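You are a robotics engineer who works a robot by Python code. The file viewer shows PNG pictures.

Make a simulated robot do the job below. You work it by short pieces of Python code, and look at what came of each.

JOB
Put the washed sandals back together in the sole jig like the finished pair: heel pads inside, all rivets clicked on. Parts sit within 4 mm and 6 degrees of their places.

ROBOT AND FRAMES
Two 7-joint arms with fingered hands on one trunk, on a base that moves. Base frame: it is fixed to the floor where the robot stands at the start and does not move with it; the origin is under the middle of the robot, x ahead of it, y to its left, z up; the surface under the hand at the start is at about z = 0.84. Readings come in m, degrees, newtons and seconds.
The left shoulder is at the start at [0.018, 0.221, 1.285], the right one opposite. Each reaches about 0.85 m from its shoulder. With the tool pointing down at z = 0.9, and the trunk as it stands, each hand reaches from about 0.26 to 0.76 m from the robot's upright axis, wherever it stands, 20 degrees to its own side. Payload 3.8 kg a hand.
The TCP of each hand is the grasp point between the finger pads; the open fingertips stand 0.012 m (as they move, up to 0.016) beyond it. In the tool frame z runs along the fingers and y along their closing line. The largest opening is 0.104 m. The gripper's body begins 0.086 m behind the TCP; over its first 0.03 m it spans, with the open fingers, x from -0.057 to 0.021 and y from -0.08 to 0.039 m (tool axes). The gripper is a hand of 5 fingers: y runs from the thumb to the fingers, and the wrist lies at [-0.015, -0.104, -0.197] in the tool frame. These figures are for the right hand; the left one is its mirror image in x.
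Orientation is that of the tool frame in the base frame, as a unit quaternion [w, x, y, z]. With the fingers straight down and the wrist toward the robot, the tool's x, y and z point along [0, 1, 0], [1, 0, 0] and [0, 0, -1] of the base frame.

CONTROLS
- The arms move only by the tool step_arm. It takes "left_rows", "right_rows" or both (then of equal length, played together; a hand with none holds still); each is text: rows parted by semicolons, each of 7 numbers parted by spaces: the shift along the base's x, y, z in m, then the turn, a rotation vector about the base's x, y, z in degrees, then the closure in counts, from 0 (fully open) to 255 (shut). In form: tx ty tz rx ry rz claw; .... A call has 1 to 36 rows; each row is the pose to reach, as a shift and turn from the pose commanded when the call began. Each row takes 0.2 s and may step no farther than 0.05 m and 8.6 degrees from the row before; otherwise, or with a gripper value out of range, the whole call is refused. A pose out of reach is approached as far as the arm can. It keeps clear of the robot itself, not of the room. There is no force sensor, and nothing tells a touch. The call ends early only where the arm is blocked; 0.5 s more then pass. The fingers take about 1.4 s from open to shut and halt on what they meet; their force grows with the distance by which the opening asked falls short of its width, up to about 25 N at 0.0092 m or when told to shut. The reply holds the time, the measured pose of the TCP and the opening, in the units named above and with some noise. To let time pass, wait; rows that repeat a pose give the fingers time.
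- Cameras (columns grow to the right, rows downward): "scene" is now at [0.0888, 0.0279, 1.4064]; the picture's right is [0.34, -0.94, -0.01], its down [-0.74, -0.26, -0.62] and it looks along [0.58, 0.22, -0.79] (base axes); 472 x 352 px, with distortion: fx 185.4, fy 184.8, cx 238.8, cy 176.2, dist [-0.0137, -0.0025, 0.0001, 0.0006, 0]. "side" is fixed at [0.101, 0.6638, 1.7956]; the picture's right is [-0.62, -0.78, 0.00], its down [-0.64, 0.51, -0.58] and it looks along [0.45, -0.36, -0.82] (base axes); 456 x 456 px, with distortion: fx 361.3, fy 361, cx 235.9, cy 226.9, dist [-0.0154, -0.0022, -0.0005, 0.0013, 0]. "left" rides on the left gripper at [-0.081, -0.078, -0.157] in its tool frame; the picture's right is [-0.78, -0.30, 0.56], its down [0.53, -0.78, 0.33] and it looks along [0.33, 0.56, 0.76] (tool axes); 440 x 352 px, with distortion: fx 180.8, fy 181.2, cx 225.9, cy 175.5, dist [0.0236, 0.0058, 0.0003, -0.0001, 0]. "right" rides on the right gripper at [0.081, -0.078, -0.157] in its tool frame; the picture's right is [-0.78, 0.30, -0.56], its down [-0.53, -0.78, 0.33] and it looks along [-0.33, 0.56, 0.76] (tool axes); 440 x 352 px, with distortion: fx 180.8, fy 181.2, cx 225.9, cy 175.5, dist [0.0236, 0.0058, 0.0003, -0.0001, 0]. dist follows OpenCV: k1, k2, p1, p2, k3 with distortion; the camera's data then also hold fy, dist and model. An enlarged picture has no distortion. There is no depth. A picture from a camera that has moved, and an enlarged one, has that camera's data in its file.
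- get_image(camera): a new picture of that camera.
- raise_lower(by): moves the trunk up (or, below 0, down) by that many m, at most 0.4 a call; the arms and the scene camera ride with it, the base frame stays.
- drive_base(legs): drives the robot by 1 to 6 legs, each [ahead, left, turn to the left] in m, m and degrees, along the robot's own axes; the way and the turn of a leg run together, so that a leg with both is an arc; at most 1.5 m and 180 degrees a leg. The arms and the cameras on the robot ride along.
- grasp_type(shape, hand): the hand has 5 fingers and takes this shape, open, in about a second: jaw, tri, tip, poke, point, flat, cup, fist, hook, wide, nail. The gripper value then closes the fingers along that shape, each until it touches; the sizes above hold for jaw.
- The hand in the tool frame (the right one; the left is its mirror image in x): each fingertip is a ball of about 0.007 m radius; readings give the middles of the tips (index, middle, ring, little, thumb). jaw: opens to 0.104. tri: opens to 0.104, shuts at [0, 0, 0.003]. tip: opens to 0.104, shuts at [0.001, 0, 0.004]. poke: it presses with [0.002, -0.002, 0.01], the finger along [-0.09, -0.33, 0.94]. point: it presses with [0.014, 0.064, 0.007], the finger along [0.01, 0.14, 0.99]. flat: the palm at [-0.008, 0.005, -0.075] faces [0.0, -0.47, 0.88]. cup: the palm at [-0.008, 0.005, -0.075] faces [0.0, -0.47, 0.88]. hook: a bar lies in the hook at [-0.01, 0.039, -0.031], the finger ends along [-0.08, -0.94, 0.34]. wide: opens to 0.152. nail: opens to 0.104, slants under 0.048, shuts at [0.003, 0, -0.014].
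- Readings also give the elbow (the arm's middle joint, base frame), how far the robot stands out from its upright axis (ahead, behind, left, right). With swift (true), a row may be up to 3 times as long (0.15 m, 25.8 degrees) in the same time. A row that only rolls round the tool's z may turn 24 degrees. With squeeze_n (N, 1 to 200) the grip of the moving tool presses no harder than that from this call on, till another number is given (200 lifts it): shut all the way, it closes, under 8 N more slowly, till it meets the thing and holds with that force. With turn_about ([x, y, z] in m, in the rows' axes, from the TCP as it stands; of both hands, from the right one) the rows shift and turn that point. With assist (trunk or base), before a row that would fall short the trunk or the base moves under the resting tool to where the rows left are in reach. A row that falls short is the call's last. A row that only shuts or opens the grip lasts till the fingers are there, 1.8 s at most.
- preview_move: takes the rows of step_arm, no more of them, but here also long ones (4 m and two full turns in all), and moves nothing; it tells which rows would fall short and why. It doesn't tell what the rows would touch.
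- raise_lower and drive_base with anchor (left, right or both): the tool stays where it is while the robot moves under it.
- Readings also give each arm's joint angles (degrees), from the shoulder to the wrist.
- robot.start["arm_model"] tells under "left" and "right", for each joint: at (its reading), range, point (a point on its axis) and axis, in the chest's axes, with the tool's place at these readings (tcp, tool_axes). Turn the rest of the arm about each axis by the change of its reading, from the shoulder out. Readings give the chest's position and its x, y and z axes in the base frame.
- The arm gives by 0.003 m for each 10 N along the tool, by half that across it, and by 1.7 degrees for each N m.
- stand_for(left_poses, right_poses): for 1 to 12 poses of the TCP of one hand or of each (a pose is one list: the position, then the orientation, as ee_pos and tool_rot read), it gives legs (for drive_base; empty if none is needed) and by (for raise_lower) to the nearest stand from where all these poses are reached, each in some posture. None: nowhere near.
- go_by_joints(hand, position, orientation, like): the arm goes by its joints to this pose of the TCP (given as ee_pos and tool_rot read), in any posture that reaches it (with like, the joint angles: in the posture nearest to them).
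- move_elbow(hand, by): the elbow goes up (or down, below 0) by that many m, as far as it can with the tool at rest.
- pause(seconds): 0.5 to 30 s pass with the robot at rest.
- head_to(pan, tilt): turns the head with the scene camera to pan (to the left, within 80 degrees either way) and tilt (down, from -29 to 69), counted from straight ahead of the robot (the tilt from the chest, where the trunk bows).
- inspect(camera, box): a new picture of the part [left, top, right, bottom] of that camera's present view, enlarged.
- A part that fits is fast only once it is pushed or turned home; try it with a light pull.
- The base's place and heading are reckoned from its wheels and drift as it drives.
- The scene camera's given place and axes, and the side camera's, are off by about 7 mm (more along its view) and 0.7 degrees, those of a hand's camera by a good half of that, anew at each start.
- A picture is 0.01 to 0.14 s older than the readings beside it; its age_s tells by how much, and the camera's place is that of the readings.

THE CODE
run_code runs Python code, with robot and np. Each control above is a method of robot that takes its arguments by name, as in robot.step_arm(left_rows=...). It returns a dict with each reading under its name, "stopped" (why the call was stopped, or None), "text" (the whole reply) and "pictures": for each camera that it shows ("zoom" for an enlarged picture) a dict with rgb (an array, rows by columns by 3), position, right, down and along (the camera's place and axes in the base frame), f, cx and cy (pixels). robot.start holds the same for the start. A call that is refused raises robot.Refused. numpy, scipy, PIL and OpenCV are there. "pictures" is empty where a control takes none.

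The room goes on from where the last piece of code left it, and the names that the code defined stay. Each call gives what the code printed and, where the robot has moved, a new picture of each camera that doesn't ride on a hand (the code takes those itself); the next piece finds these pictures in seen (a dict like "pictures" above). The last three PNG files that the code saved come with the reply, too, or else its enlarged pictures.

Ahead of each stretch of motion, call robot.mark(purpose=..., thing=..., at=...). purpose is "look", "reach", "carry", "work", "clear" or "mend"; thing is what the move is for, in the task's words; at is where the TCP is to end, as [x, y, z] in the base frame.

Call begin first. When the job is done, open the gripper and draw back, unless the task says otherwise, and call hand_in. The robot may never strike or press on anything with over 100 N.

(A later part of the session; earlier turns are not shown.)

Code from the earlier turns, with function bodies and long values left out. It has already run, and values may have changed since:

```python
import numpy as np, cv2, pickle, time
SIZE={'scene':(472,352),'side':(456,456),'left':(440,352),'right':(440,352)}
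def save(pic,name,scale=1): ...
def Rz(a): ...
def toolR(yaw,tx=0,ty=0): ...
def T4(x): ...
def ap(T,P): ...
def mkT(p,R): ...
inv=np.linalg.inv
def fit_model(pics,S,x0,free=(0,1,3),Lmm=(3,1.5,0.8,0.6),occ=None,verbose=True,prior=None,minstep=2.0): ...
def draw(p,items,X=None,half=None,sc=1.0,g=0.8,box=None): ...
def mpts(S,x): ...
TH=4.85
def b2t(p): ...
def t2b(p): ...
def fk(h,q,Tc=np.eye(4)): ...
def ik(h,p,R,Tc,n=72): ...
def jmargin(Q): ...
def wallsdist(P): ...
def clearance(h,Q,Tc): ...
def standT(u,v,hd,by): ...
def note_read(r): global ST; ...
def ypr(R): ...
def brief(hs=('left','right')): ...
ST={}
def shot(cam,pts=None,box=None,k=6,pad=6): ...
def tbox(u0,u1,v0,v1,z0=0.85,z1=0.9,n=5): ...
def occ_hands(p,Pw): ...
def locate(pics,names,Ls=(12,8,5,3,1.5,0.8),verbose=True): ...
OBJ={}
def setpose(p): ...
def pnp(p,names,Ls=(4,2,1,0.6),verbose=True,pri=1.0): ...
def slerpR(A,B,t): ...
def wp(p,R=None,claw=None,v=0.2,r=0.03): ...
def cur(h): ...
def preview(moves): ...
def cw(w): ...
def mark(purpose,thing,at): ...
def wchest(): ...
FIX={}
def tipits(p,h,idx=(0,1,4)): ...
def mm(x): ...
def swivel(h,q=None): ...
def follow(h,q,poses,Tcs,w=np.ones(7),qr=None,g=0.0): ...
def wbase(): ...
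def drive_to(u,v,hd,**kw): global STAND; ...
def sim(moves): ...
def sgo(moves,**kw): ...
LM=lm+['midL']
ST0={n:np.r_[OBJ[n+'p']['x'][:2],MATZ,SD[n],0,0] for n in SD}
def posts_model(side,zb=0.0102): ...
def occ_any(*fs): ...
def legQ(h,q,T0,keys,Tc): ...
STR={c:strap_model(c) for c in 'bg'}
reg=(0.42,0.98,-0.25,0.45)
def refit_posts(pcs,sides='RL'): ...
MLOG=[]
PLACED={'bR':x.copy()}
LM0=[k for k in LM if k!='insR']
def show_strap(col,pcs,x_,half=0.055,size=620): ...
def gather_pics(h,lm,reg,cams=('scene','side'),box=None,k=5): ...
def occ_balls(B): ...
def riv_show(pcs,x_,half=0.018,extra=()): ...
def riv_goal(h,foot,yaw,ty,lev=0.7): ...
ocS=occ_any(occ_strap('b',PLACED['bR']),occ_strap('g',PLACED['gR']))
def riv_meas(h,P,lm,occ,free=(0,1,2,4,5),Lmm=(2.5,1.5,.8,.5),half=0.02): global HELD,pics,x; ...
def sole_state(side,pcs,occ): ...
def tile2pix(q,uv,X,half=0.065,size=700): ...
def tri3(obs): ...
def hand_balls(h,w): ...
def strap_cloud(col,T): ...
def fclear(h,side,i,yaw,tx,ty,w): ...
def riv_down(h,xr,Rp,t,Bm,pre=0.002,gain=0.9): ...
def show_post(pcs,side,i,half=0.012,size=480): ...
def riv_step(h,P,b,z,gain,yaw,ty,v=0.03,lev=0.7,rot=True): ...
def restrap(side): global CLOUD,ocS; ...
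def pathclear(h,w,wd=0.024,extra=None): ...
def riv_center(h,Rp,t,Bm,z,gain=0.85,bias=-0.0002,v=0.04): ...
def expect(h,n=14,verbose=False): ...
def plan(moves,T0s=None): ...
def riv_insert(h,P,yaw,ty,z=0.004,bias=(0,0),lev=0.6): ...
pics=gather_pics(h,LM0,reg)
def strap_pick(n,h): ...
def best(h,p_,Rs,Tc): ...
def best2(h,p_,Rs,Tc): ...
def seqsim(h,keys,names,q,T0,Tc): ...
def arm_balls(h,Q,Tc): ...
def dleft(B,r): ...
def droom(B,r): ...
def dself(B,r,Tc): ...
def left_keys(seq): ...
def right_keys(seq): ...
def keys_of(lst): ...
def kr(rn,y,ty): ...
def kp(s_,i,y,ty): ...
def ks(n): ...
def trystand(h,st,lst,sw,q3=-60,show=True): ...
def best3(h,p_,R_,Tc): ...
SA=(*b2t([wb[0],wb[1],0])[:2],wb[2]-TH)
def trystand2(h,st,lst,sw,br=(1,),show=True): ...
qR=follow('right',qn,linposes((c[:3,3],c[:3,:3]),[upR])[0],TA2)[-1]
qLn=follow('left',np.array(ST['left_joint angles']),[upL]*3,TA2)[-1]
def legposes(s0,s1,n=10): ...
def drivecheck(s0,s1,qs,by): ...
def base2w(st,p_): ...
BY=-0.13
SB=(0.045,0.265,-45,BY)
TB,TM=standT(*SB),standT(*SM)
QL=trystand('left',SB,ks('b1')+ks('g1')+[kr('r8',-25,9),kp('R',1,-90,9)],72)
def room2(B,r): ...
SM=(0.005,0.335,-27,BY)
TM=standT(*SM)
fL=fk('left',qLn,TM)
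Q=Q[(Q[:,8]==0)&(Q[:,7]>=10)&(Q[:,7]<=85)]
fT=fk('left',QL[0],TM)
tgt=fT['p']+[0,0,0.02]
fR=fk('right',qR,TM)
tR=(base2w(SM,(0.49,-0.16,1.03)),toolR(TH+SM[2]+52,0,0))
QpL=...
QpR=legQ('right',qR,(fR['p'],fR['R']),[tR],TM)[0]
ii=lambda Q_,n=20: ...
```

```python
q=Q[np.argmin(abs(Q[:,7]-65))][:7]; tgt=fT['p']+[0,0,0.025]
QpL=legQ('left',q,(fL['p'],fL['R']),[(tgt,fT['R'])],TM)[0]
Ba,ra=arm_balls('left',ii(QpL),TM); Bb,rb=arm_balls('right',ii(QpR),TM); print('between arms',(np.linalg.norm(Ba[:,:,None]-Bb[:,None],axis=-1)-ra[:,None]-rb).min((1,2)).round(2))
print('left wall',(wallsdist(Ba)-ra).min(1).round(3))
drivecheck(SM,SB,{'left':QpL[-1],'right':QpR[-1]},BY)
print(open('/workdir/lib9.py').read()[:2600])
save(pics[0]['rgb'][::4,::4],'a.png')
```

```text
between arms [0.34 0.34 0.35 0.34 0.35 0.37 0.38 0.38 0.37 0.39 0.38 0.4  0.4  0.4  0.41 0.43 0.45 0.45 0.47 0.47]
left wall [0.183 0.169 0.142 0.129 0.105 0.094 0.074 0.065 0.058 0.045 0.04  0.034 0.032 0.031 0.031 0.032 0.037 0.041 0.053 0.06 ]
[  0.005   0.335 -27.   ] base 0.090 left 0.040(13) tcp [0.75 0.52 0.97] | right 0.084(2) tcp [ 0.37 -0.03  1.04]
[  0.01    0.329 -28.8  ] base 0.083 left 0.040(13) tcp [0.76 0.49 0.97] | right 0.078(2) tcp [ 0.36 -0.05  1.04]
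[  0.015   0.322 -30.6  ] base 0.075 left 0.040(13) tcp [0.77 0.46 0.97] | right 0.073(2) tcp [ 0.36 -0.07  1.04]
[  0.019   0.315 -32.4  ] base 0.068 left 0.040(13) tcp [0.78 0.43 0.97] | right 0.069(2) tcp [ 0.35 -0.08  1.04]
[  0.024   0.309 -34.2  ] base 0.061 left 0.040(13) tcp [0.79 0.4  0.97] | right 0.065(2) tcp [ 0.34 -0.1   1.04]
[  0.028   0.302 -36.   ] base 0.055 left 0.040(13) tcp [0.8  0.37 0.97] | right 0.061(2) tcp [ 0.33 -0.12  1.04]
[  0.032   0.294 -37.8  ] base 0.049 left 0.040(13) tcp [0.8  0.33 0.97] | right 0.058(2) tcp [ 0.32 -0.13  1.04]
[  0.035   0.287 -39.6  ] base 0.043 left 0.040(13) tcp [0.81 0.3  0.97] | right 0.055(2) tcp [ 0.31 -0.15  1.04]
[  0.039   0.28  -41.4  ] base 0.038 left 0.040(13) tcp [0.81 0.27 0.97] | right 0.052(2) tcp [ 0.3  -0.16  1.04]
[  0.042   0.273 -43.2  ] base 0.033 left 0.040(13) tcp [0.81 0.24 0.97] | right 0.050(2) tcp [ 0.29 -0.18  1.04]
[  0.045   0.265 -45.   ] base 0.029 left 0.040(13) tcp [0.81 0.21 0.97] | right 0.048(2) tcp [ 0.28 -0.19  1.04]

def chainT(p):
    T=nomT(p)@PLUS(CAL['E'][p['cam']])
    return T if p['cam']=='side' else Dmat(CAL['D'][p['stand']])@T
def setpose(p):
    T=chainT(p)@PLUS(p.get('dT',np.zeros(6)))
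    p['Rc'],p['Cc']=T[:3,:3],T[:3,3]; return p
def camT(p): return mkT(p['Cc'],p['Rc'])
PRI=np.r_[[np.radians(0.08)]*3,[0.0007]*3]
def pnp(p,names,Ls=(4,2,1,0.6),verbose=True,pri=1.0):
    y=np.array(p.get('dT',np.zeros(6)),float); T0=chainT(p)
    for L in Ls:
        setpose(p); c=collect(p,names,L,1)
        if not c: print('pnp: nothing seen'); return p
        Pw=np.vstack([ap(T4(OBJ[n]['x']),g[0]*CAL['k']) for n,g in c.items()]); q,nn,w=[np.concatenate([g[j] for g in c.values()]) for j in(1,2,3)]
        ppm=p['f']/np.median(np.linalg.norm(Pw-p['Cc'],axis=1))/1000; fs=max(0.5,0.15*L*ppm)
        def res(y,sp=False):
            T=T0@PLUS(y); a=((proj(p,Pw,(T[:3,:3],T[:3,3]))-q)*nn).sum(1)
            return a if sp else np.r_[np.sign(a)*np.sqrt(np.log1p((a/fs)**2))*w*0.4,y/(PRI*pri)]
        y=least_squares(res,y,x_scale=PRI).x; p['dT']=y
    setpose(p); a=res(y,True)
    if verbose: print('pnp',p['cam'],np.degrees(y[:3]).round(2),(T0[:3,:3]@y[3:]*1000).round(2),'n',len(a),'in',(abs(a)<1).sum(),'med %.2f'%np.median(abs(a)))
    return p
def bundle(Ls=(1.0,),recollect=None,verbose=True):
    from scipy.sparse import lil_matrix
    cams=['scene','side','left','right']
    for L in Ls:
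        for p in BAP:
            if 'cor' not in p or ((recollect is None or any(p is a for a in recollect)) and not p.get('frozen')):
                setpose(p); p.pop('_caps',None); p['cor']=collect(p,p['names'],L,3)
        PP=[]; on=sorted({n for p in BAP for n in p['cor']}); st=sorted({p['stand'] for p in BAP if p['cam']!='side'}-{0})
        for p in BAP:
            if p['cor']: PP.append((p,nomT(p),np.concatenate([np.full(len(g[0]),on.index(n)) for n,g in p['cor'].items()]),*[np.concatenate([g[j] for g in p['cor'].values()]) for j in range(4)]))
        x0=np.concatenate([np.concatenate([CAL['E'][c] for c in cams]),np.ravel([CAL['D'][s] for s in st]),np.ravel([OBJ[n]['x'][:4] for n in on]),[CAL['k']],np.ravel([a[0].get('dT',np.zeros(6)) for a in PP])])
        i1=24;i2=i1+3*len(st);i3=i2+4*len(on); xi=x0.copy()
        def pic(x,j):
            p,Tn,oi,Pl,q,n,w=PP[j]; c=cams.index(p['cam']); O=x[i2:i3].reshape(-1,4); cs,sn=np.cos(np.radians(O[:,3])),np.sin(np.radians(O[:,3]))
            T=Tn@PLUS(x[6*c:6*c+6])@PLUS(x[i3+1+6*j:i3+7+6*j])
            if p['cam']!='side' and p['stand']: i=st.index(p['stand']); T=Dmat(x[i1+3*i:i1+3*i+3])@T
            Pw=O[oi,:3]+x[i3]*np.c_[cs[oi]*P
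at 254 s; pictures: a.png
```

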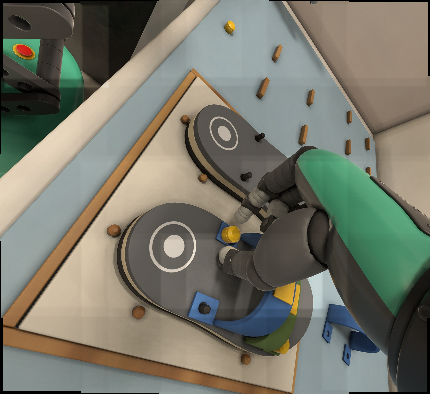

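```python
h='right'; c=cur(h)
w=[wp(c[:3,3]+t2b([-0.002,0,0.025]),None,None,v=0.1,r=0.01),wp(c[:3,3]+t2b([-0.008,0,0.068]),None,None,v=0.15)]
pathclear(h,w); mark('clear','rivet',w[-1]['p']+[0,0,0.06])
sgo({h:w})
r=note_read(robot.raise_lower(by=0.06)); FIX.clear(); brief()
pics=[shot(c_,tbox(*reg),k=6) for c_ in('scene','side')]
for q in pics: pnp(q,LM0)
refit_posts(pics,'RL'); restrap('R')
save(shot('side',tbox(0.45,0.72,0.1,0.4),k=6)['rgb'],'a.png')
```

```text
clear [7.4, 7.5, 9.3, 23.8, 28.1]
[[547, 219, 904], [546, 219, 919], [543, 219, 942], [540, 219, 964], [540, 219, 969]]
sim right 5 rows q [100. 133. -73. 121. 130. -81. -71.] sw 73 cl min 0.164 end 0.217 jm min 14 end 14 d 0.356
right 5 rows; off [-0.7 -0.8  0.9] [-0.04  0.07 -0.07]
right p [518.1 253.2 970.3] ypr [91.91  1.1  -8.27] w 20.4 tip q [101. 133. -73. 121. 130. -82. -70.] E [0.205 0.038 1.096] cl 0.217
t 255.5 base [0.0392, 0.4929, 33.4] chest [0.0686, 0.51, 1.0907] out [0.56, 0.345, 0.34, 0.597]
left p [ 503.4  728.2 1032.9] ypr [  0.97 -62.02  -0.11] w 95.3 tri q [ 16.   7. -31. 125.   1. -28.   9.] E [0.068 0.753 0.859] cl -0.009
right p [ 519.5  252.8 1027.6] ypr [92.    1.11 -8.04] w 20.4 tip q [ 89. 130. -72. 120. 131. -77. -72.] E [0.205 0.026 1.183] cl 0.288
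t 256.8 base [0.0391, 0.4929, 33.4] chest [0.0487, 0.4997, 1.1513] out [0.56, 0.345, 0.34, 0.598]
pnp scene [0.07 0.02 0.  ] [-0.79 -0.87 -0.13] n 617 in 614 med 0.20
pnp side [ 0.01 -0.01 -0.01] [-0.44 -0.1  -0.17] n 636 in 629 med 0.24
[528.9  234.39 866.66   3.21   0.     0.  ] scene n=60 in=43 med=0.25 | side n=35 in=29 med=0.16
R posts moved [ 0.36  2.74  0.   -2.83  0.    0.  ]
[528.25 234.72 884.58   4.98   0.     0.  ] scene n=285 in=230 med=0.18 | side n=244 in=207 med=0.22
R insole moved [-0.44  2.37  0.   -1.13  0.    0.  ]
[515.47 357.38 866.64   5.19   0.     0.  ] scene n=112 in=110 med=0.10 | side n=102 in=93 med=0.16
L posts moved [-0.    0.01  0.    0.09  0.    0.  ]
[515.4  356.82 884.68   4.99   0.     0.  ] scene n=332 in=323 med=0.18 | side n=341 in=331 med=0.19
L insole moved [ 0.03 -0.06  0.    0.11  0.    0.  ]
[ 554.25  237.16  884.94 -174.88    0.02   -0.09] scene n=223 in=203 med=0.27 | side n=197 in=175 med=0.26
bR [-0.26  2.1   0.   -1.    0.    0.  ]
[589.44 240.06 885.44   3.86   0.01   0.14] scene n=126 in=107 med=0.22 | side n=121 in=103 med=0.22
gR [-0.29  1.39  0.   -1.23  0.    0.  ]
at 257 s; pictures: scene, side, a.png
```

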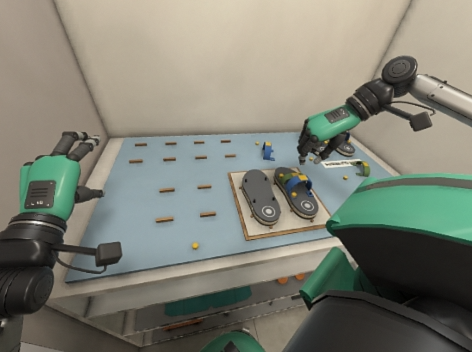

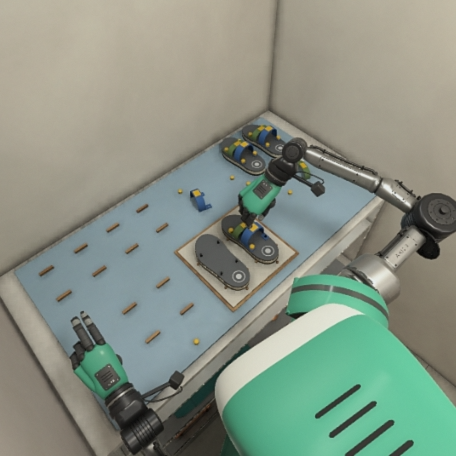

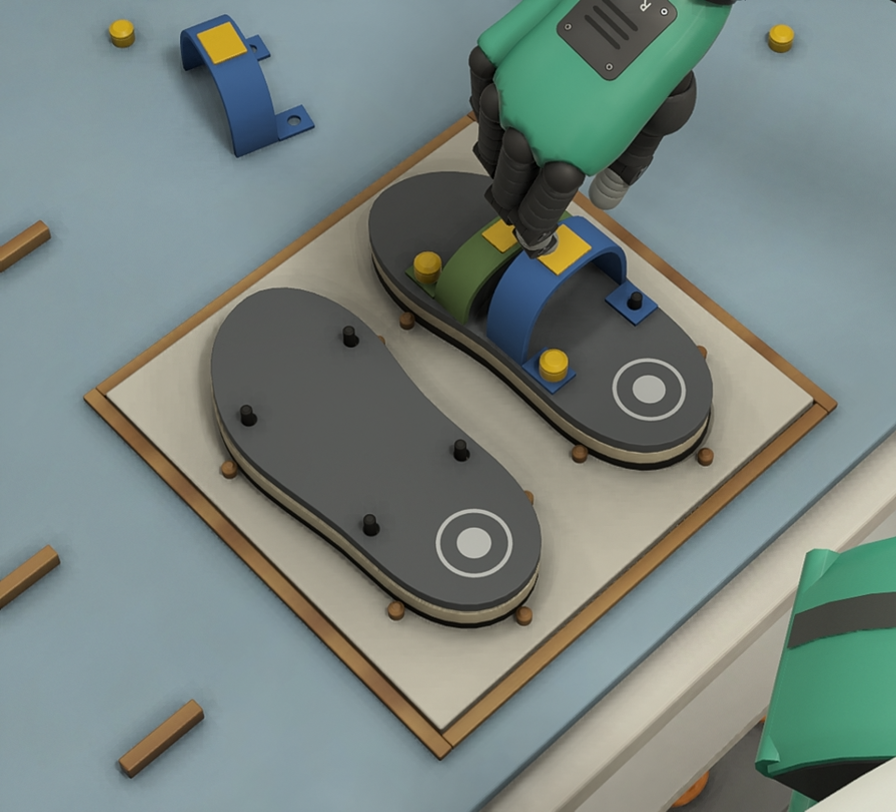

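```python
def refit_post1(pcs,side,idx,occ=None):
    """bare posts only; the sole's heading is taken from the insole"""
    def f(p,x_):
        S=posts_model(side,0.0205 if 'b'+side in PLACED else 0.0175)(p,x_); n=len(S)//4; return [s for i in idx for s in S[i*n:(i+1)*n]]
    x0=OBJ['out'+side]['x'].copy(); x0[3]=OBJ['ins'+side]['x'][3]
    xo=fit_model(pcs,f,x0,free=(0,1),Lmm=(2,1.2,.8,.6),occ=occ_any(occ_hands,occ or ocS),minstep=1.0); print(side,'posts moved',mm(xo-OBJ['out'+side]['x'])); OBJ['out'+side]['x']=xo
OBJ['outR']['x'][:2]=[0.5282,0.2343]; refit_post1(pics,'R',[1])
mark('reach','blue strap',strap_pick('b1','left')[0])
drive_to(*SM[:3])
pics=[shot(c_,box=[0,0,*SIZE[c_]],k=3) for c_ in('scene','left','right')]
save(np.hstack([cv2.resize(q['rgb'],(660,528)) for q in pics]),'a.png'); print(b2t([*wbase()[:2],0]),wbase()[2]-TH)
```

```text
[528.04 234.27 866.66   4.98   0.     0.  ] scene n=28 in=28 med=0.14 | side n=28 in=23 med=0.10
R posts moved [-0.16 -0.03  0.    1.77  0.    0.  ]
from [0.0781 0.4904 0.    ] 29.34292193231198 leg [ -0.079  -0.16  -56.343]
left p [ 443.3   90.6 1034.8] ypr [-53.34 -62.15  -0.05] w 95.3 tri q [ 16.   7. -31. 125.   1. -28.   9.] E [0.213 0.497 0.859] cl 0.092
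right p [  66.4 -198.1 1029.2] ypr [37.72  1.14 -8.2 ] w 20.4 tip q [ 89. 130. -71. 120. 131. -77. -72.] E [-0.295 -0.04   1.181] cl 0.014
t 259.7 base [-0.0228, 0.3281, -20.7] chest [-0.0101, 0.3252, 1.1512] out [0.56, 0.362, 0.353, 0.597]
[0.0047 0.3304 0.    ] -24.75707806768802
at 260 s; pictures: scene, side, a.png
```

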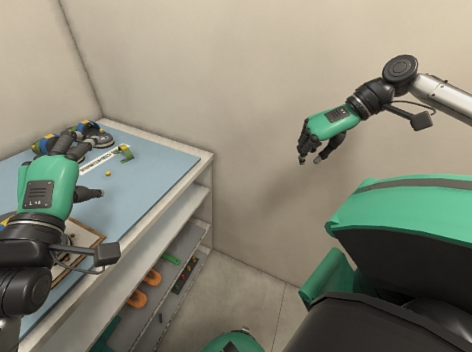

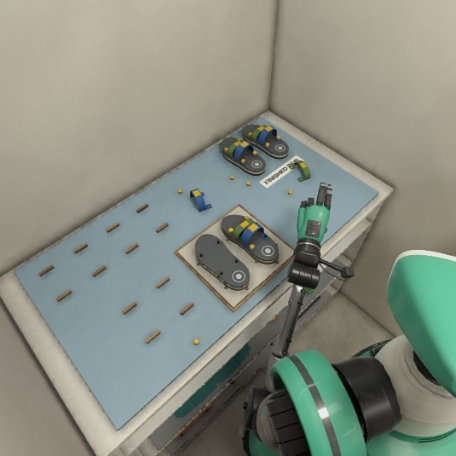

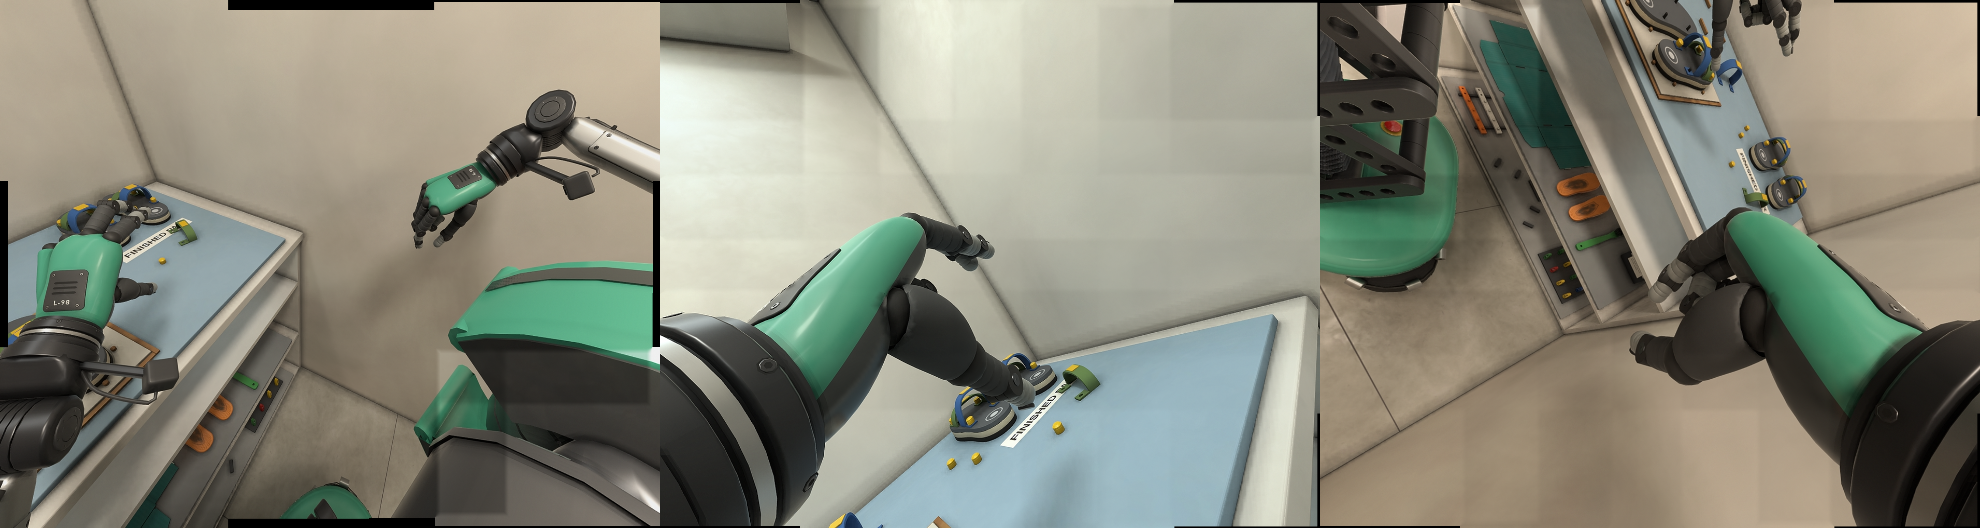

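```python
mark('look','sole jig',cur('left')[:3,3])
note_read(robot.head_to(pan=50,tilt=34))
pics=[shot('scene',tbox(*reg),k=4),shot('left',box=[0,150,440,352],k=3),shot('right',box=[150,0,440,200],k=3)]
locate(pics,LM,Ls=(20,14,10,7,5,3,1.5,1))
print(b2t([*wbase()[:2],0]),wbase()[2]-TH)
save(draw(pics[0],[(mpts(OBJ[n]['S'] if not callable(OBJ[n]['S']) else OBJ[n]['S'](pics[0],OBJ[n]['x']),OBJ[n]['x']),(255,0,0)) for n in LM]),'a.png')
```

```text
D [-0.04  6.29] 0.347 [('scene', 348, 0.28), ('left', 142, 1.35), ('right', 575, 0.61)]
[0.005  0.3314 0.    ] -25.103352081810023
at 262 s; pictures: scene, side, a.png
```

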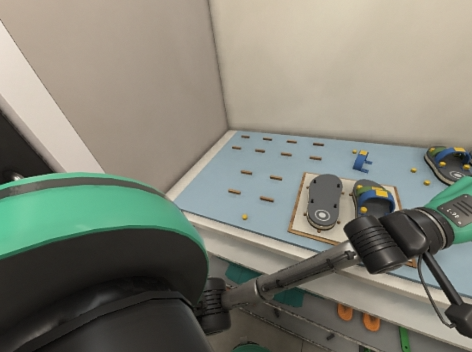

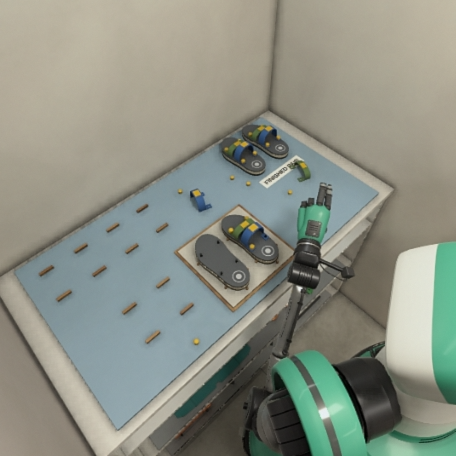

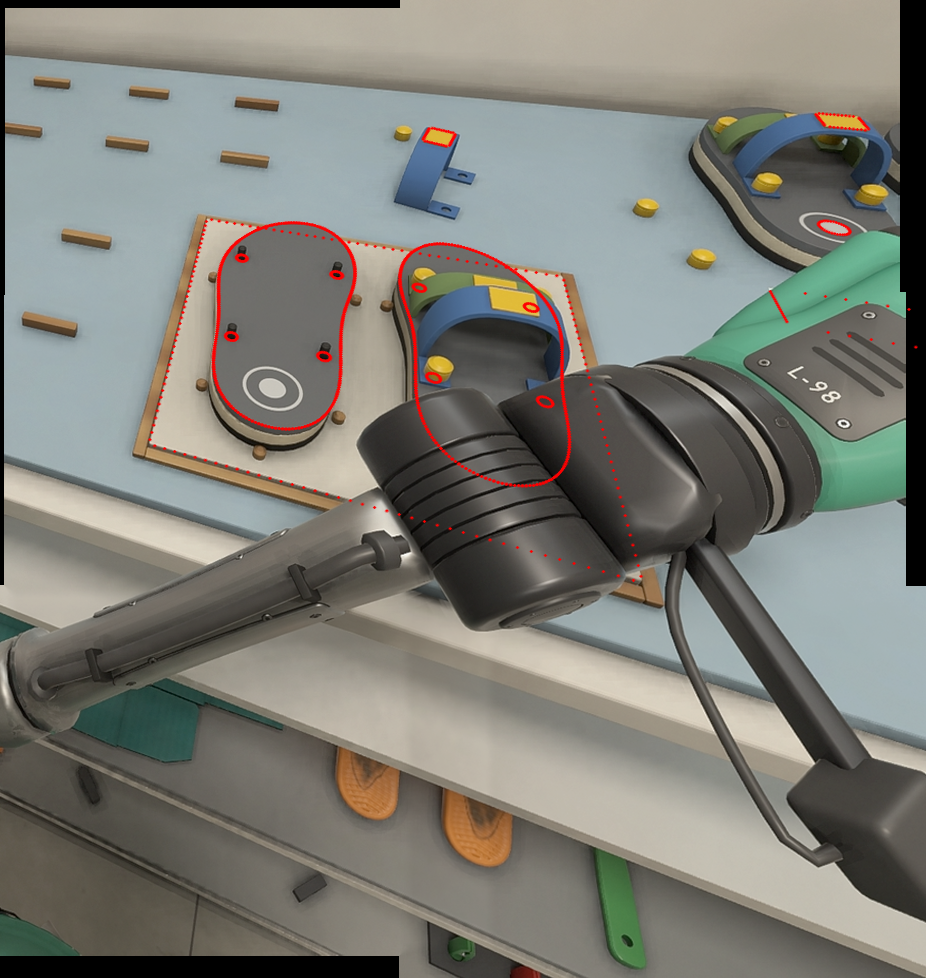

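```python
Tc=wchest(); cl_=cur('left'); Q,d=ik('left',cl_[:3,3],cl_[:3,:3],Tc,144); Q=Q[(Q[:,8]==0)&(Q[:,7]>=12)&(Q[:,7]<=75)]
B_,r_=arm_balls('left',Q,Tc); print(np.c_[Q[:,7],b2t(fk('left',Q[:,:7],Tc)['E']),room2(B_,r_).min(1),clearance('left',Q,Tc)].round(3)[::2])
assert room2(B_,r_).min()>0.012
mark('reach','blue strap',strap_pick('b1','left')[0])
r=note_read(robot.move_elbow(hand='left',by=0.13)); brief(('left',)); print(swivel('left'))
save(shot('side',box=[150,150,456,456],k=3)['rgb'],'a.png')
```

```text
[[12.5    0.207  0.498  0.86   0.068  0.099]
 [17.5    0.226  0.51   0.864  0.068  0.081]
 [22.5    0.244  0.522  0.87   0.068  0.065]
 [27.5    0.263  0.532  0.877  0.06   0.05 ]
 [32.5    0.281  0.542  0.887  0.045  0.039]
 [37.5    0.298  0.551  0.898  0.033  0.032]
 [42.5    0.315  0.559  0.911  0.025  0.032]
 [47.5    0.332  0.565  0.925  0.023  0.036]
 [52.5    0.347  0.57   0.94   0.027  0.031]
 [57.5    0.362  0.574  0.957  0.037  0.033]
 [62.5    0.376  0.577  0.974  0.051  0.042]
 [67.5    0.388  0.579  0.993  0.068  0.055]
 [72.5    0.4    0.579  1.013  0.068  0.072]]
left p [ 443.9   90.5 1033.9] ypr [-53.3  -62.2    0.03] w 95.3 tri q [ 56.  39. -69. 125. -33. -43.  84.] E [0.39  0.574 0.989] cl 0.052
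t 263.6 base [-0.0228, 0.3281, -20.6] chest [-0.0098, 0.3245, 1.1521] out [0.56, 0.362, 0.446, 0.598]
66.48691772360947
at 264 s; pictures: scene, side, a.png
```

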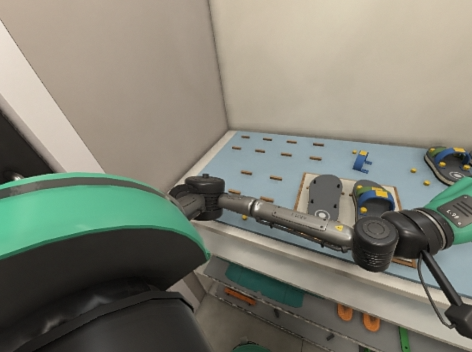

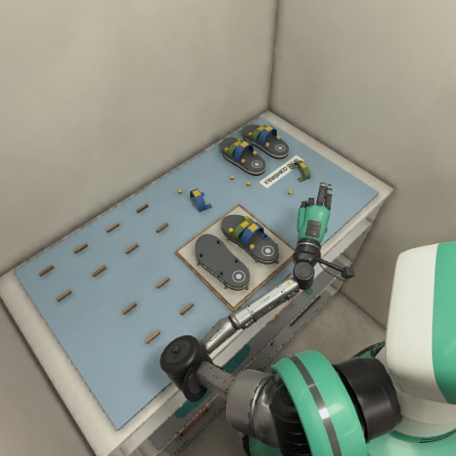

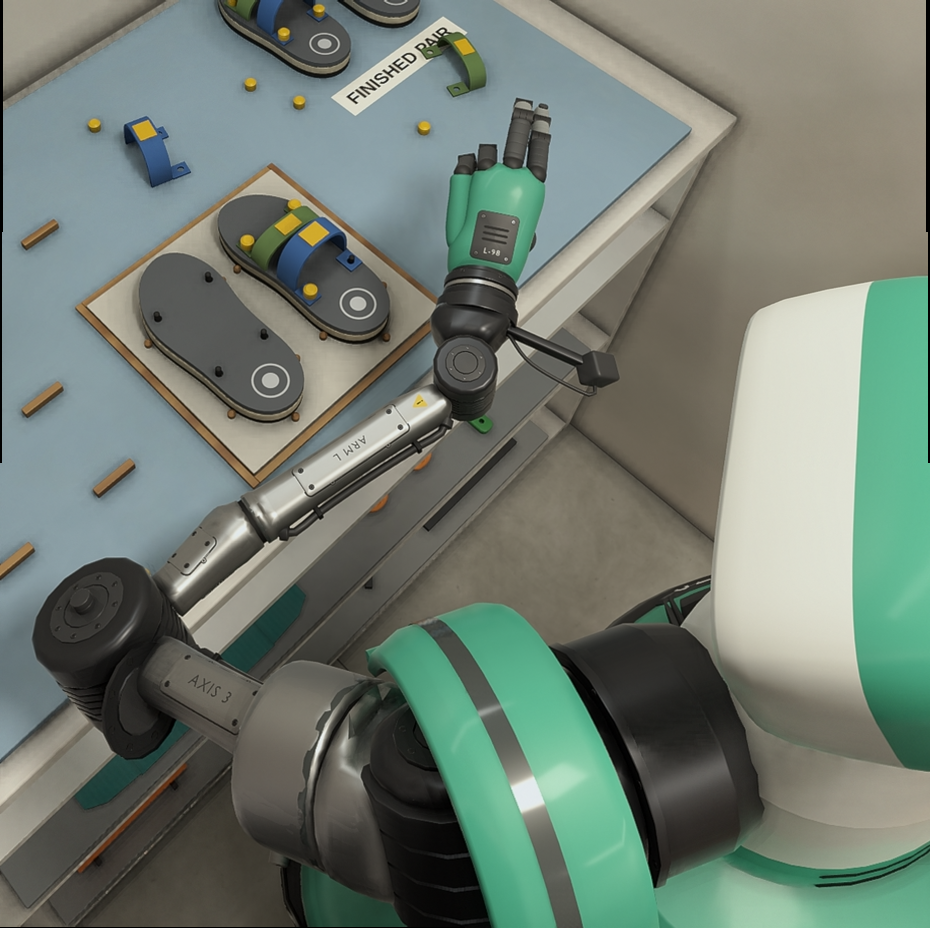

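```python
wb=wbase(); SM=(*b2t([wb[0],wb[1],0])[:2],wb[2]-TH,BY)
def carryT(p_,R_,s0,s1):
    """the pose at stand s1 that rides to (p_,R_) at stand s0"""
    A=mkT(t2b([s1[0],s1[1],0]),Rz(s1[2]+TH))@inv(mkT(t2b([s0[0],s0[1],0]),Rz(s0[2]+TH))); return ap(A,p_),A[:3,:3]@R_
pL,RL=carryT(strap_pick('b1','left')[0]+[0,0,0.105],strap_pick('b1','left')[1],SB,SM)
cl_=cur('left'); cr=cur('right')
wL=[wp(np.r_[t2b([0.68,0.27,0])[:2],1.03],slerpR(cl_[:3,:3],RL,0.55),cw(0.092),v=0.22,r=0.12),wp(pL,RL,None,v=0.22)]
wR=[wp(base2w(SM,(0.49,-0.16,1.03)),toolR(TH+SM[2]+52,0,0),None,v=0.22)]
mv={'left':wL,'right':wR}; sim(mv); pl=plan(mv); Qs_={h_:follow(h_,ST[h_+'_joint angles'],[(r[0],r[1]) for r in pl[h_][1]],wchest()) for h_ in mv}
for h_ in mv: B_,r_=arm_balls(h_,Qs_[h_],wchest()); print(h_,room2(B_,r_).min(1).round(3),clearance(h_,Qs_[h_],wchest()).round(3))
preview(mv)
drivecheck(SM,SB,{h_:Qs_[h_][-1] for h_ in mv},BY)
save(pics[0]['rgb'][::4,::4],'a.png')
```

```text
sim left 16 rows q [ 78.  74. -62.  87.  59. -70.  43.] sw 76 cl min 0.053 end 0.055 jm min 17 end 45 d 0.492
sim right 16 rows q [ 83.  61. -59. 112.  92. -72.  -3.] sw 74 cl min 0.018 end 0.090 jm min 17 end 32 d 0.395
left [0.066 0.051 0.054 0.058 0.062 0.065 0.063 0.06  0.055 0.049 0.042 0.052 0.049 0.048 0.05  0.051] [0.054 0.066 0.082 0.099 0.115 0.106 0.097 0.088 0.079 0.072 0.064 0.057 0.054 0.053 0.055 0.055]
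right [0.036 0.046 0.057 0.069 0.08  0.092 0.104 0.115 0.111 0.099 0.09  0.084 0.081 0.081 0.083 0.084] [0.018 0.026 0.036 0.046 0.056 0.067 0.078 0.089 0.1   0.106 0.098 0.093 0.09  0.089 0.09  0.09 ]
16 rows: every row is in reach
[  0.005   0.331 -25.103] base 0.094 left 0.046(13) tcp [0.75 0.54 0.98] | right 0.082(2) tcp [ 0.38 -0.02  1.03]
[  0.01    0.325 -27.093] base 0.085 left 0.046(13) tcp [0.76 0.51 0.98] | right 0.076(2) tcp [ 0.38 -0.04  1.03]
[  0.015   0.319 -29.083] base 0.077 left 0.046(13) tcp [0.77 0.48 0.98] | right 0.071(2) tcp [ 0.37 -0.06  1.03]
[  0.019   0.313 -31.072] base 0.070 left 0.046(13) tcp [0.78 0.44 0.98] | right 0.067(2) tcp [ 0.36 -0.08  1.03]
[  0.024   0.307 -33.062] base 0.063 left 0.046(13) tcp [0.79 0.41 0.98] | right 0.062(2) tcp [ 0.35 -0.1   1.03]
[  0.028   0.3   -35.052] base 0.056 left 0.046(13) tcp [0.79 0.38 0.98] | right 0.059(2) tcp [ 0.34 -0.11  1.03]
[  0.032   0.293 -37.041] base 0.050 left 0.046(13) tcp [0.8  0.34 0.98] | right 0.055(2) tcp [ 0.33 -0.13  1.03]
[  0.035   0.286 -39.031] base 0.044 left 0.046(13) tcp [0.81 0.31 0.98] | right 0.052(2) tcp [ 0.32 -0.15  1.03]
[  0.039   0.279 -41.021] base 0.038 left 0.046(13) tcp [0.81 0.28 0.98] | right 0.050(2) tcp [ 0.31 -0.16  1.03]
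[  0.042   0.272 -43.01 ] base 0.033 left 0.046(13) tcp [0.81 0.24 0.98] | right 0.048(2) tcp [ 0.29 -0.18  1.03]
[  0.045   0.265 -45.   ] base 0.029 left 0.046(13) tcp [0.81 0.21 0.98] | right 0.047(2) tcp [ 0.28 -0.2   1.03]
at 264 s; pictures: scene, side, a.png
```

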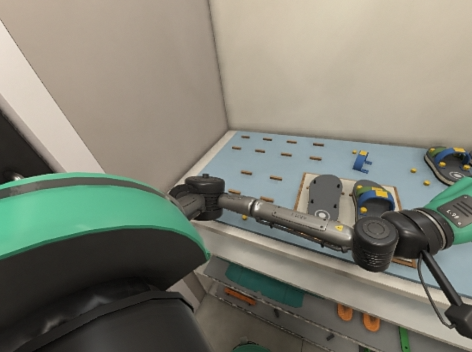

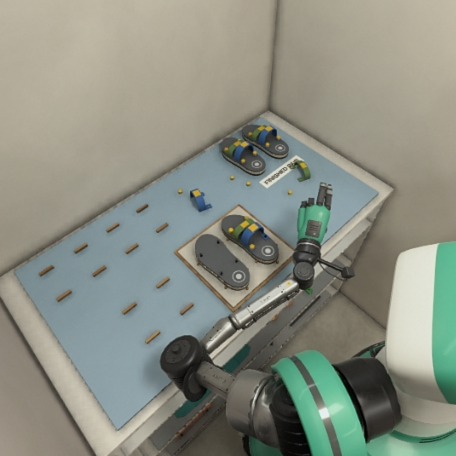

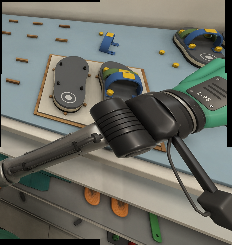

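```python
mark('reach','blue strap',strap_pick('b1','left')[0])
sgo(mv)
qs={h_:np.array(ST[h_+'_joint angles']) for h_ in mv}
TBx=standT(*SB); print({h_:room2(*arm_balls(h_,qs[h_],TBx)).min().round(3) for h_ in qs})
assert min(room2(*arm_balls(h_,qs[h_],TBx)).min() for h_ in qs)>0.025
drive_to(SB[0],SB[1],SB[2]-0.5)
pics=[shot('scene',tbox(*reg),k=5),shot('left',box=[60,20,410,340],k=4)]
locate(pics[:1],LM,Ls=(20,14,10,7,5,3,1.5,1)); setpose(pics[1])
print(b2t([*wbase()[:2],0]),wbase()[2]-TH)
def lmdraw(q,lm): return draw(q,[(mpts(OBJ[n]['S'] if not callable(OBJ[n]['S']) else OBJ[n]['S'](q,OBJ[n]['x']),OBJ[n]['x']),(255,0,0)) for n in lm])
save(lmdraw(pics[0],LM),'a.png'); save(lmdraw(pics[1],LM),'b.png')
```

```text
sim left 16 rows q [ 78.  74. -62.  87.  59. -70.  43.] sw 76 cl min 0.053 end 0.055 jm min 17 end 45 d 0.492
sim right 16 rows q [ 83.  61. -59. 112.  92. -72.  -3.] sw 74 cl min 0.018 end 0.090 jm min 17 end 32 d 0.395
left 16 rows; off [ 0.4 -0.6  1.3] [-0.12  0.    0.19]
right 16 rows; off [-0.7 -1.3  1.3] [-0.01  0.07  0.09]
left p [700.8 592.8 974.6] ypr [ 9.02 -0.88 -0.12] w 90.9 tri q [ 75.  73. -58.  86.  58. -71.  42.] E [0.36  0.705 1.12 ] cl 0.061
right p [ 378.9    4.7 1031.3] ypr [31.49  0.07  0.03] w 20.4 tip q [ 83.  61. -59. 112.  92. -72.  -4.] E [-0.005 -0.181  1.122] cl 0.089
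t 268.0 base [-0.0228, 0.3281, -20.6] chest [-0.01, 0.3256, 1.1528] out [0.646, 0.362, 0.568, 0.541]
{'left': np.float64(0.005), 'right': np.float64(0.047)}
Traceback (most recent call last):
  File "code240", line 5, in <module>
    assert min(room2(*arm_balls(h_,qs[h_],TBx)).min() for h_ in qs)>0.025
           ^^^^^^^^^^^^^^^^^^^^^^^^^^^^^^^^^^^^^^^^^^^^^^^^^^^^^^^^^^^^^^
AssertionError
at 268 s; pictures: scene, side
```

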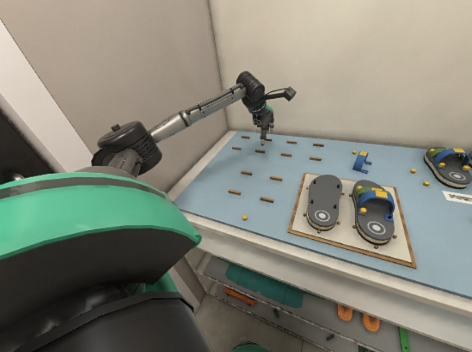

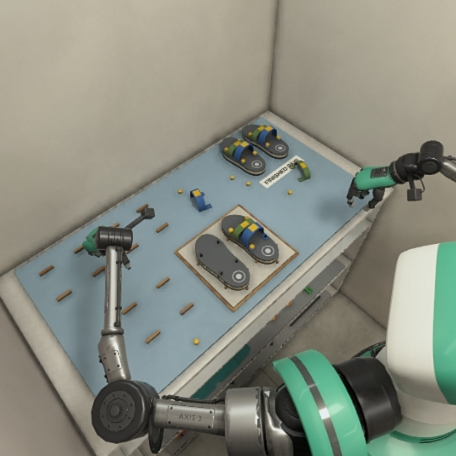

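```python
drive_to(SB[0],SB[1],SB[2]-0.5)
pics=[shot('scene',tbox(*reg),k=5),shot('left',box=[60,20,410,340],k=4)]
locate(pics[:1],LM,Ls=(20,14,10,7,5,3,1.5,1)); setpose(pics[1])
print(b2t([*wbase()[:2],0]),wbase()[2]-TH)
def lmdraw(q,lm): return draw(q,[(mpts(OBJ[n]['S'] if not callable(OBJ[n]['S']) else OBJ[n]['S'](q,OBJ[n]['x']),OBJ[n]['x']),(255,0,0)) for n in lm])
save(lmdraw(pics[0],LM),'a.png'); save(lmdraw(pics[1],LM),'b.png')
```

```text
from [0.005  0.3314 0.    ] -25.103352081810023 leg [  0.071  -0.031 -20.397]
left p [791.  269.2 975. ] ypr [-10.89  -0.92  -0.21] w 90.9 tri q [ 75.  73. -58.  86.  58. -71.  42.] E [0.51  0.496 1.118] cl 0.122
right p [ 289.2 -174.9 1031.7] ypr [11.51  0.12 -0.09] w 20.4 tip q [ 83.  61. -59. 112.  92. -72.  -4.] E [-0.141 -0.213  1.124] cl 0.026
t 269.6 base [0.0239, 0.2659, -40.9] chest [0.0318, 0.2613, 1.154] out [0.645, 0.358, 0.569, 0.54]
D [0.04 4.06] 0.218 [('scene', 635, 0.27)]
[0.0466 0.2648 0.    ] -45.53193171846757
at 270 s; pictures: scene, side, a.png, b.png
```

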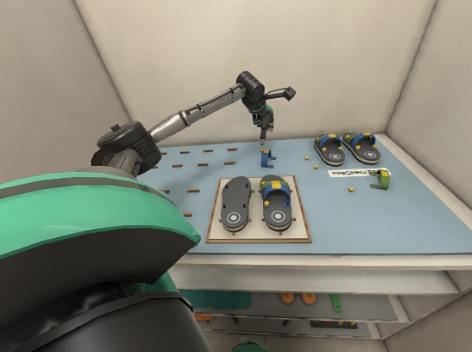

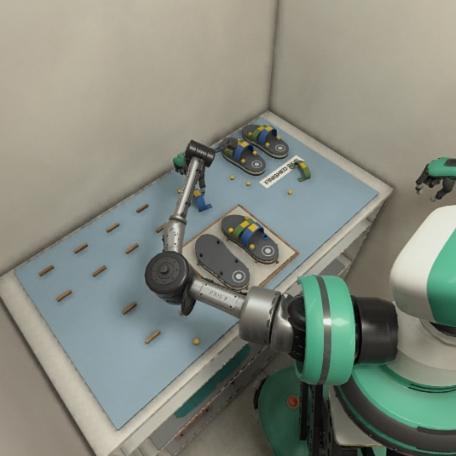

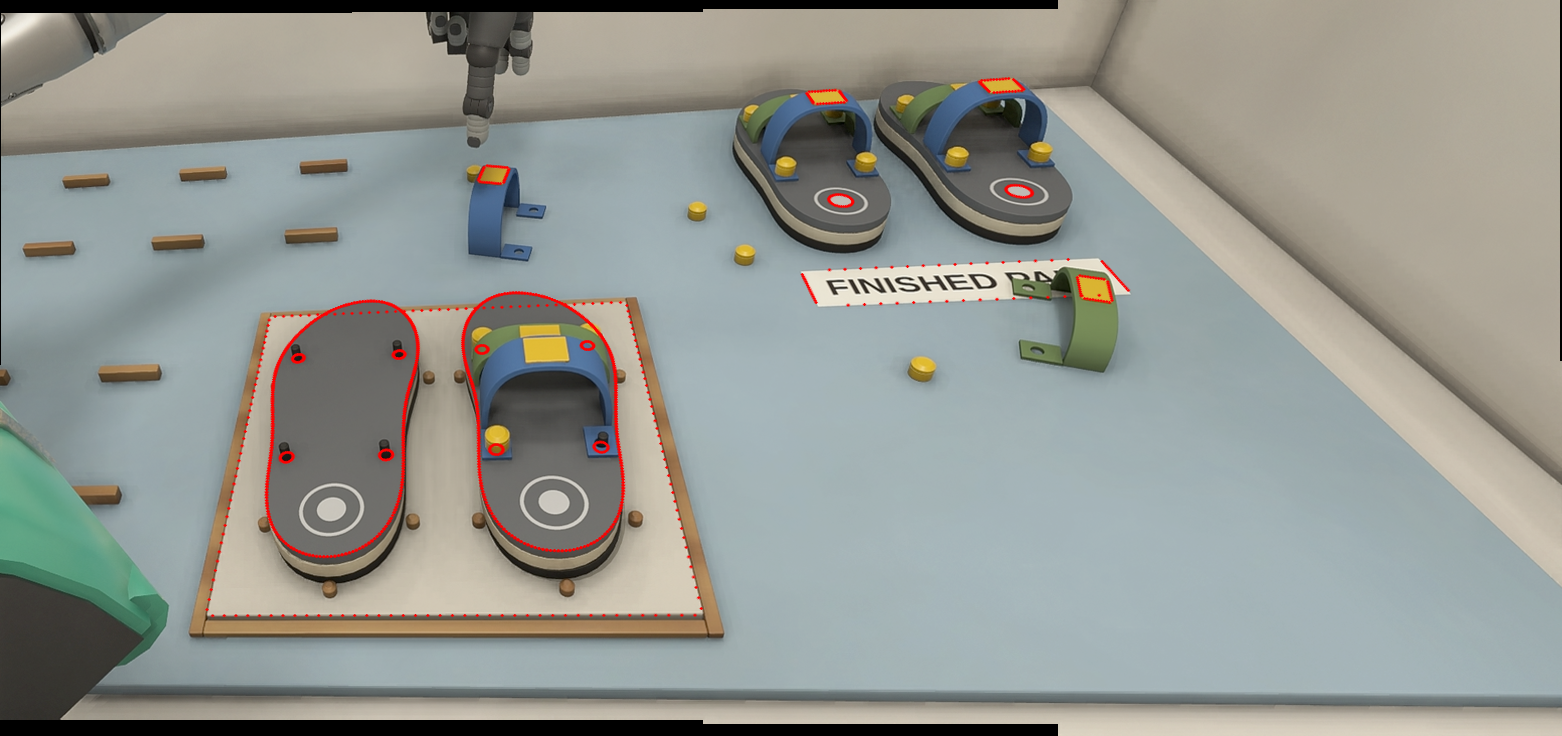

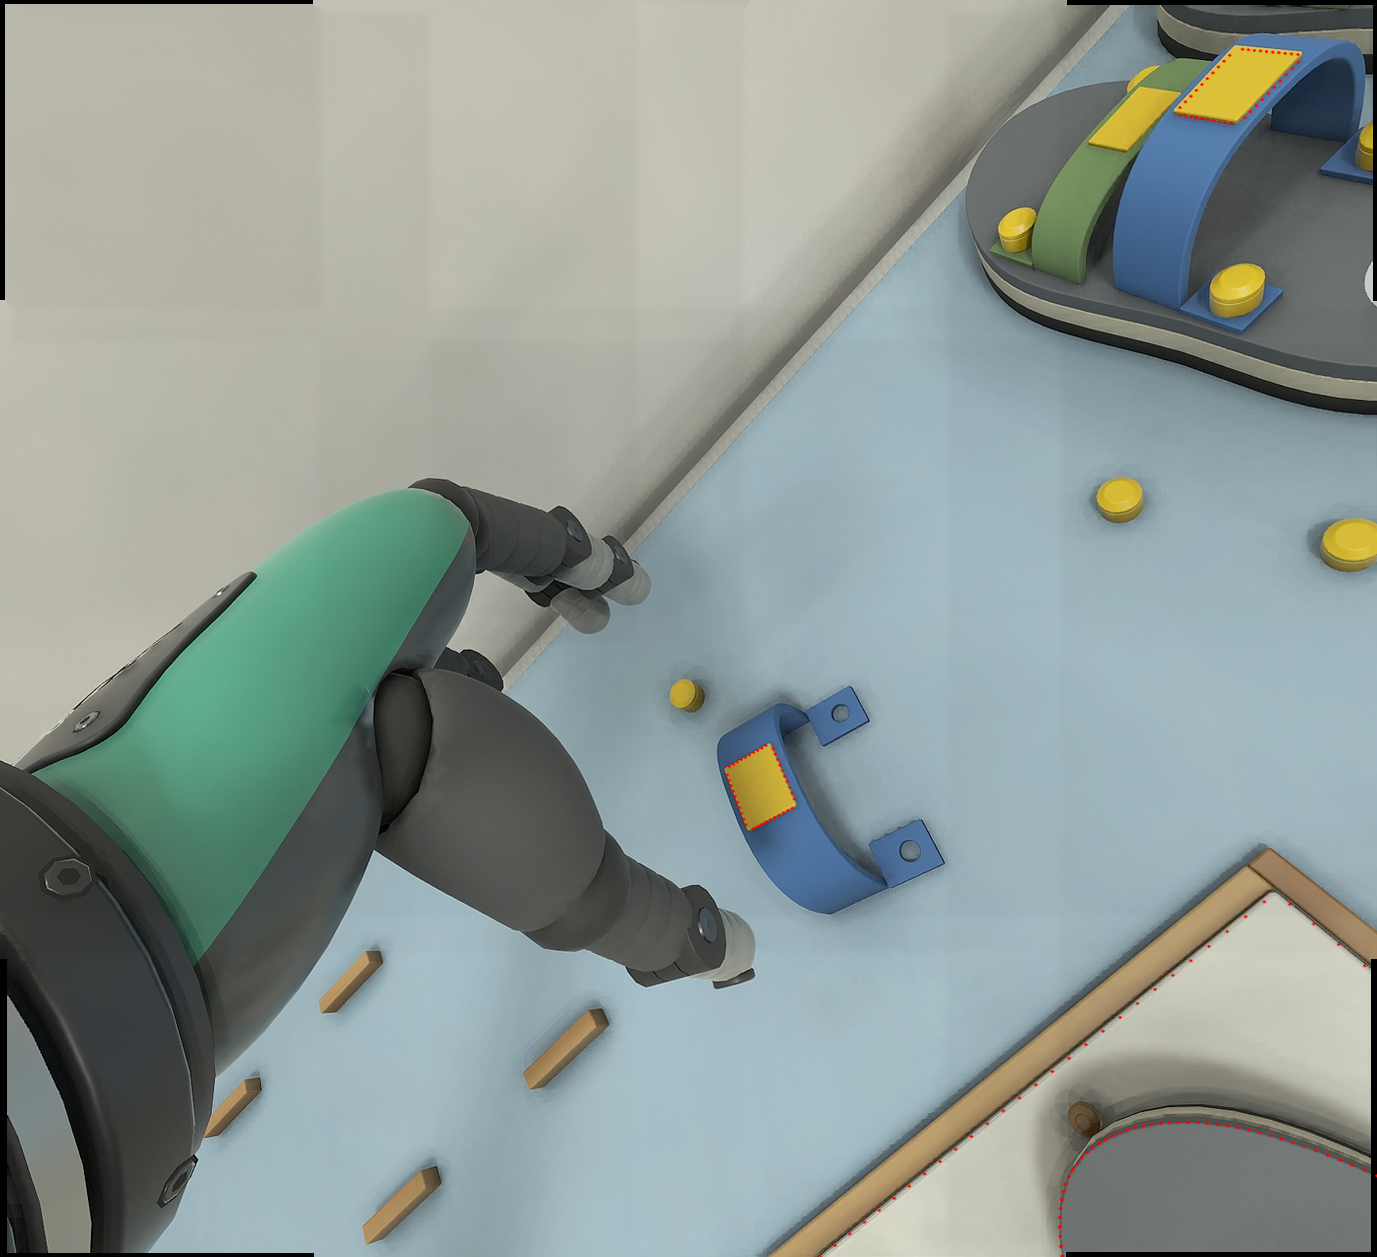

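```python
h='left'; LM1=[n for n in LM if n!='insR']
print((np.array(ST['left_fingertips'])*1000).round(1).tolist())
pics=gather_pics(h,LM1,reg)
xb=fit_model(pics,STR['b'],ST0['b1'],free=(0,1,3),occ=occ_hands); print(mm(xb-ST0['b1']))
refit_posts(pics,'L')
X=cur(h)[:3,3]; tl=[]
for q in pics:
    h_=0.085*q['f']/np.linalg.norm(q['Cc']-X); tl.append(cv2.resize(draw(q,tipits(q,h),X=X,half=h_,sc=320/h_),(640,640)))
save(np.hstack(tl),'a.png'); save(show_strap('b',pics,xb),'b.png')
# how the right hand held the straps before
for m in MLOG:
    if m['true'] is not None and m['h']=='right':
        for n in('b2','g2'):
            l=ap(inv(T4(ST0[n])),m['true'][:3,3])
            if np.linalg.norm(l)<0.03: print(n,(l*1000).round(1),(ypr(m['true'][:3,:3])-[ST0[n][3],0,0]).round(1))
```

```text
[[-8.7, 53.0, 4.1], [7.9, 52.6, 3.9], [26.2, -6.9, -55.0], [36.1, -7.7, -61.2], [-0.4, -54.2, 3.1]]
pnp left [-0.03  0.05  0.12] [-0.27 -0.11  0.24] n 102 in 93 med 0.36
left true [790.8  273.89 975.14] [-10.76  -0.84  -0.17]
pnp scene [ 0.04  0.02 -0.02] [-0.54  0.32 -0.03] n 734 in 732 med 0.18
pnp side [-0.    0.   -0.03] [-0.36 -0.04  0.18] n 639 in 628 med 0.14
[ 792.42  276.01  851.14 -100.64    0.      0.  ] left n=230 in=190 med=0.37 | scene n=223 in=216 med=0.22 | side n=13 in=13 med=0.05
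[-0.31  0.11  0.    0.08  0.    0.  ]
[515.52 357.28 866.64   5.21   0.     0.  ] scene n=112 in=112 med=0.09 | side n=90 in=80 med=0.28
L posts moved [ 0.06 -0.1   0.    0.02  0.    0.  ]
[515.39 356.83 884.68   5.03   0.     0.  ] scene n=299 in=293 med=0.16 | side n=287 in=276 med=0.16
L insole moved [-0.01  0.    0.    0.04  0.    0.  ]
g2 [ 1.2  0.7 14.3] [-269.    -0.9    0.1]
at 270 s; pictures: a.png, b.png
```

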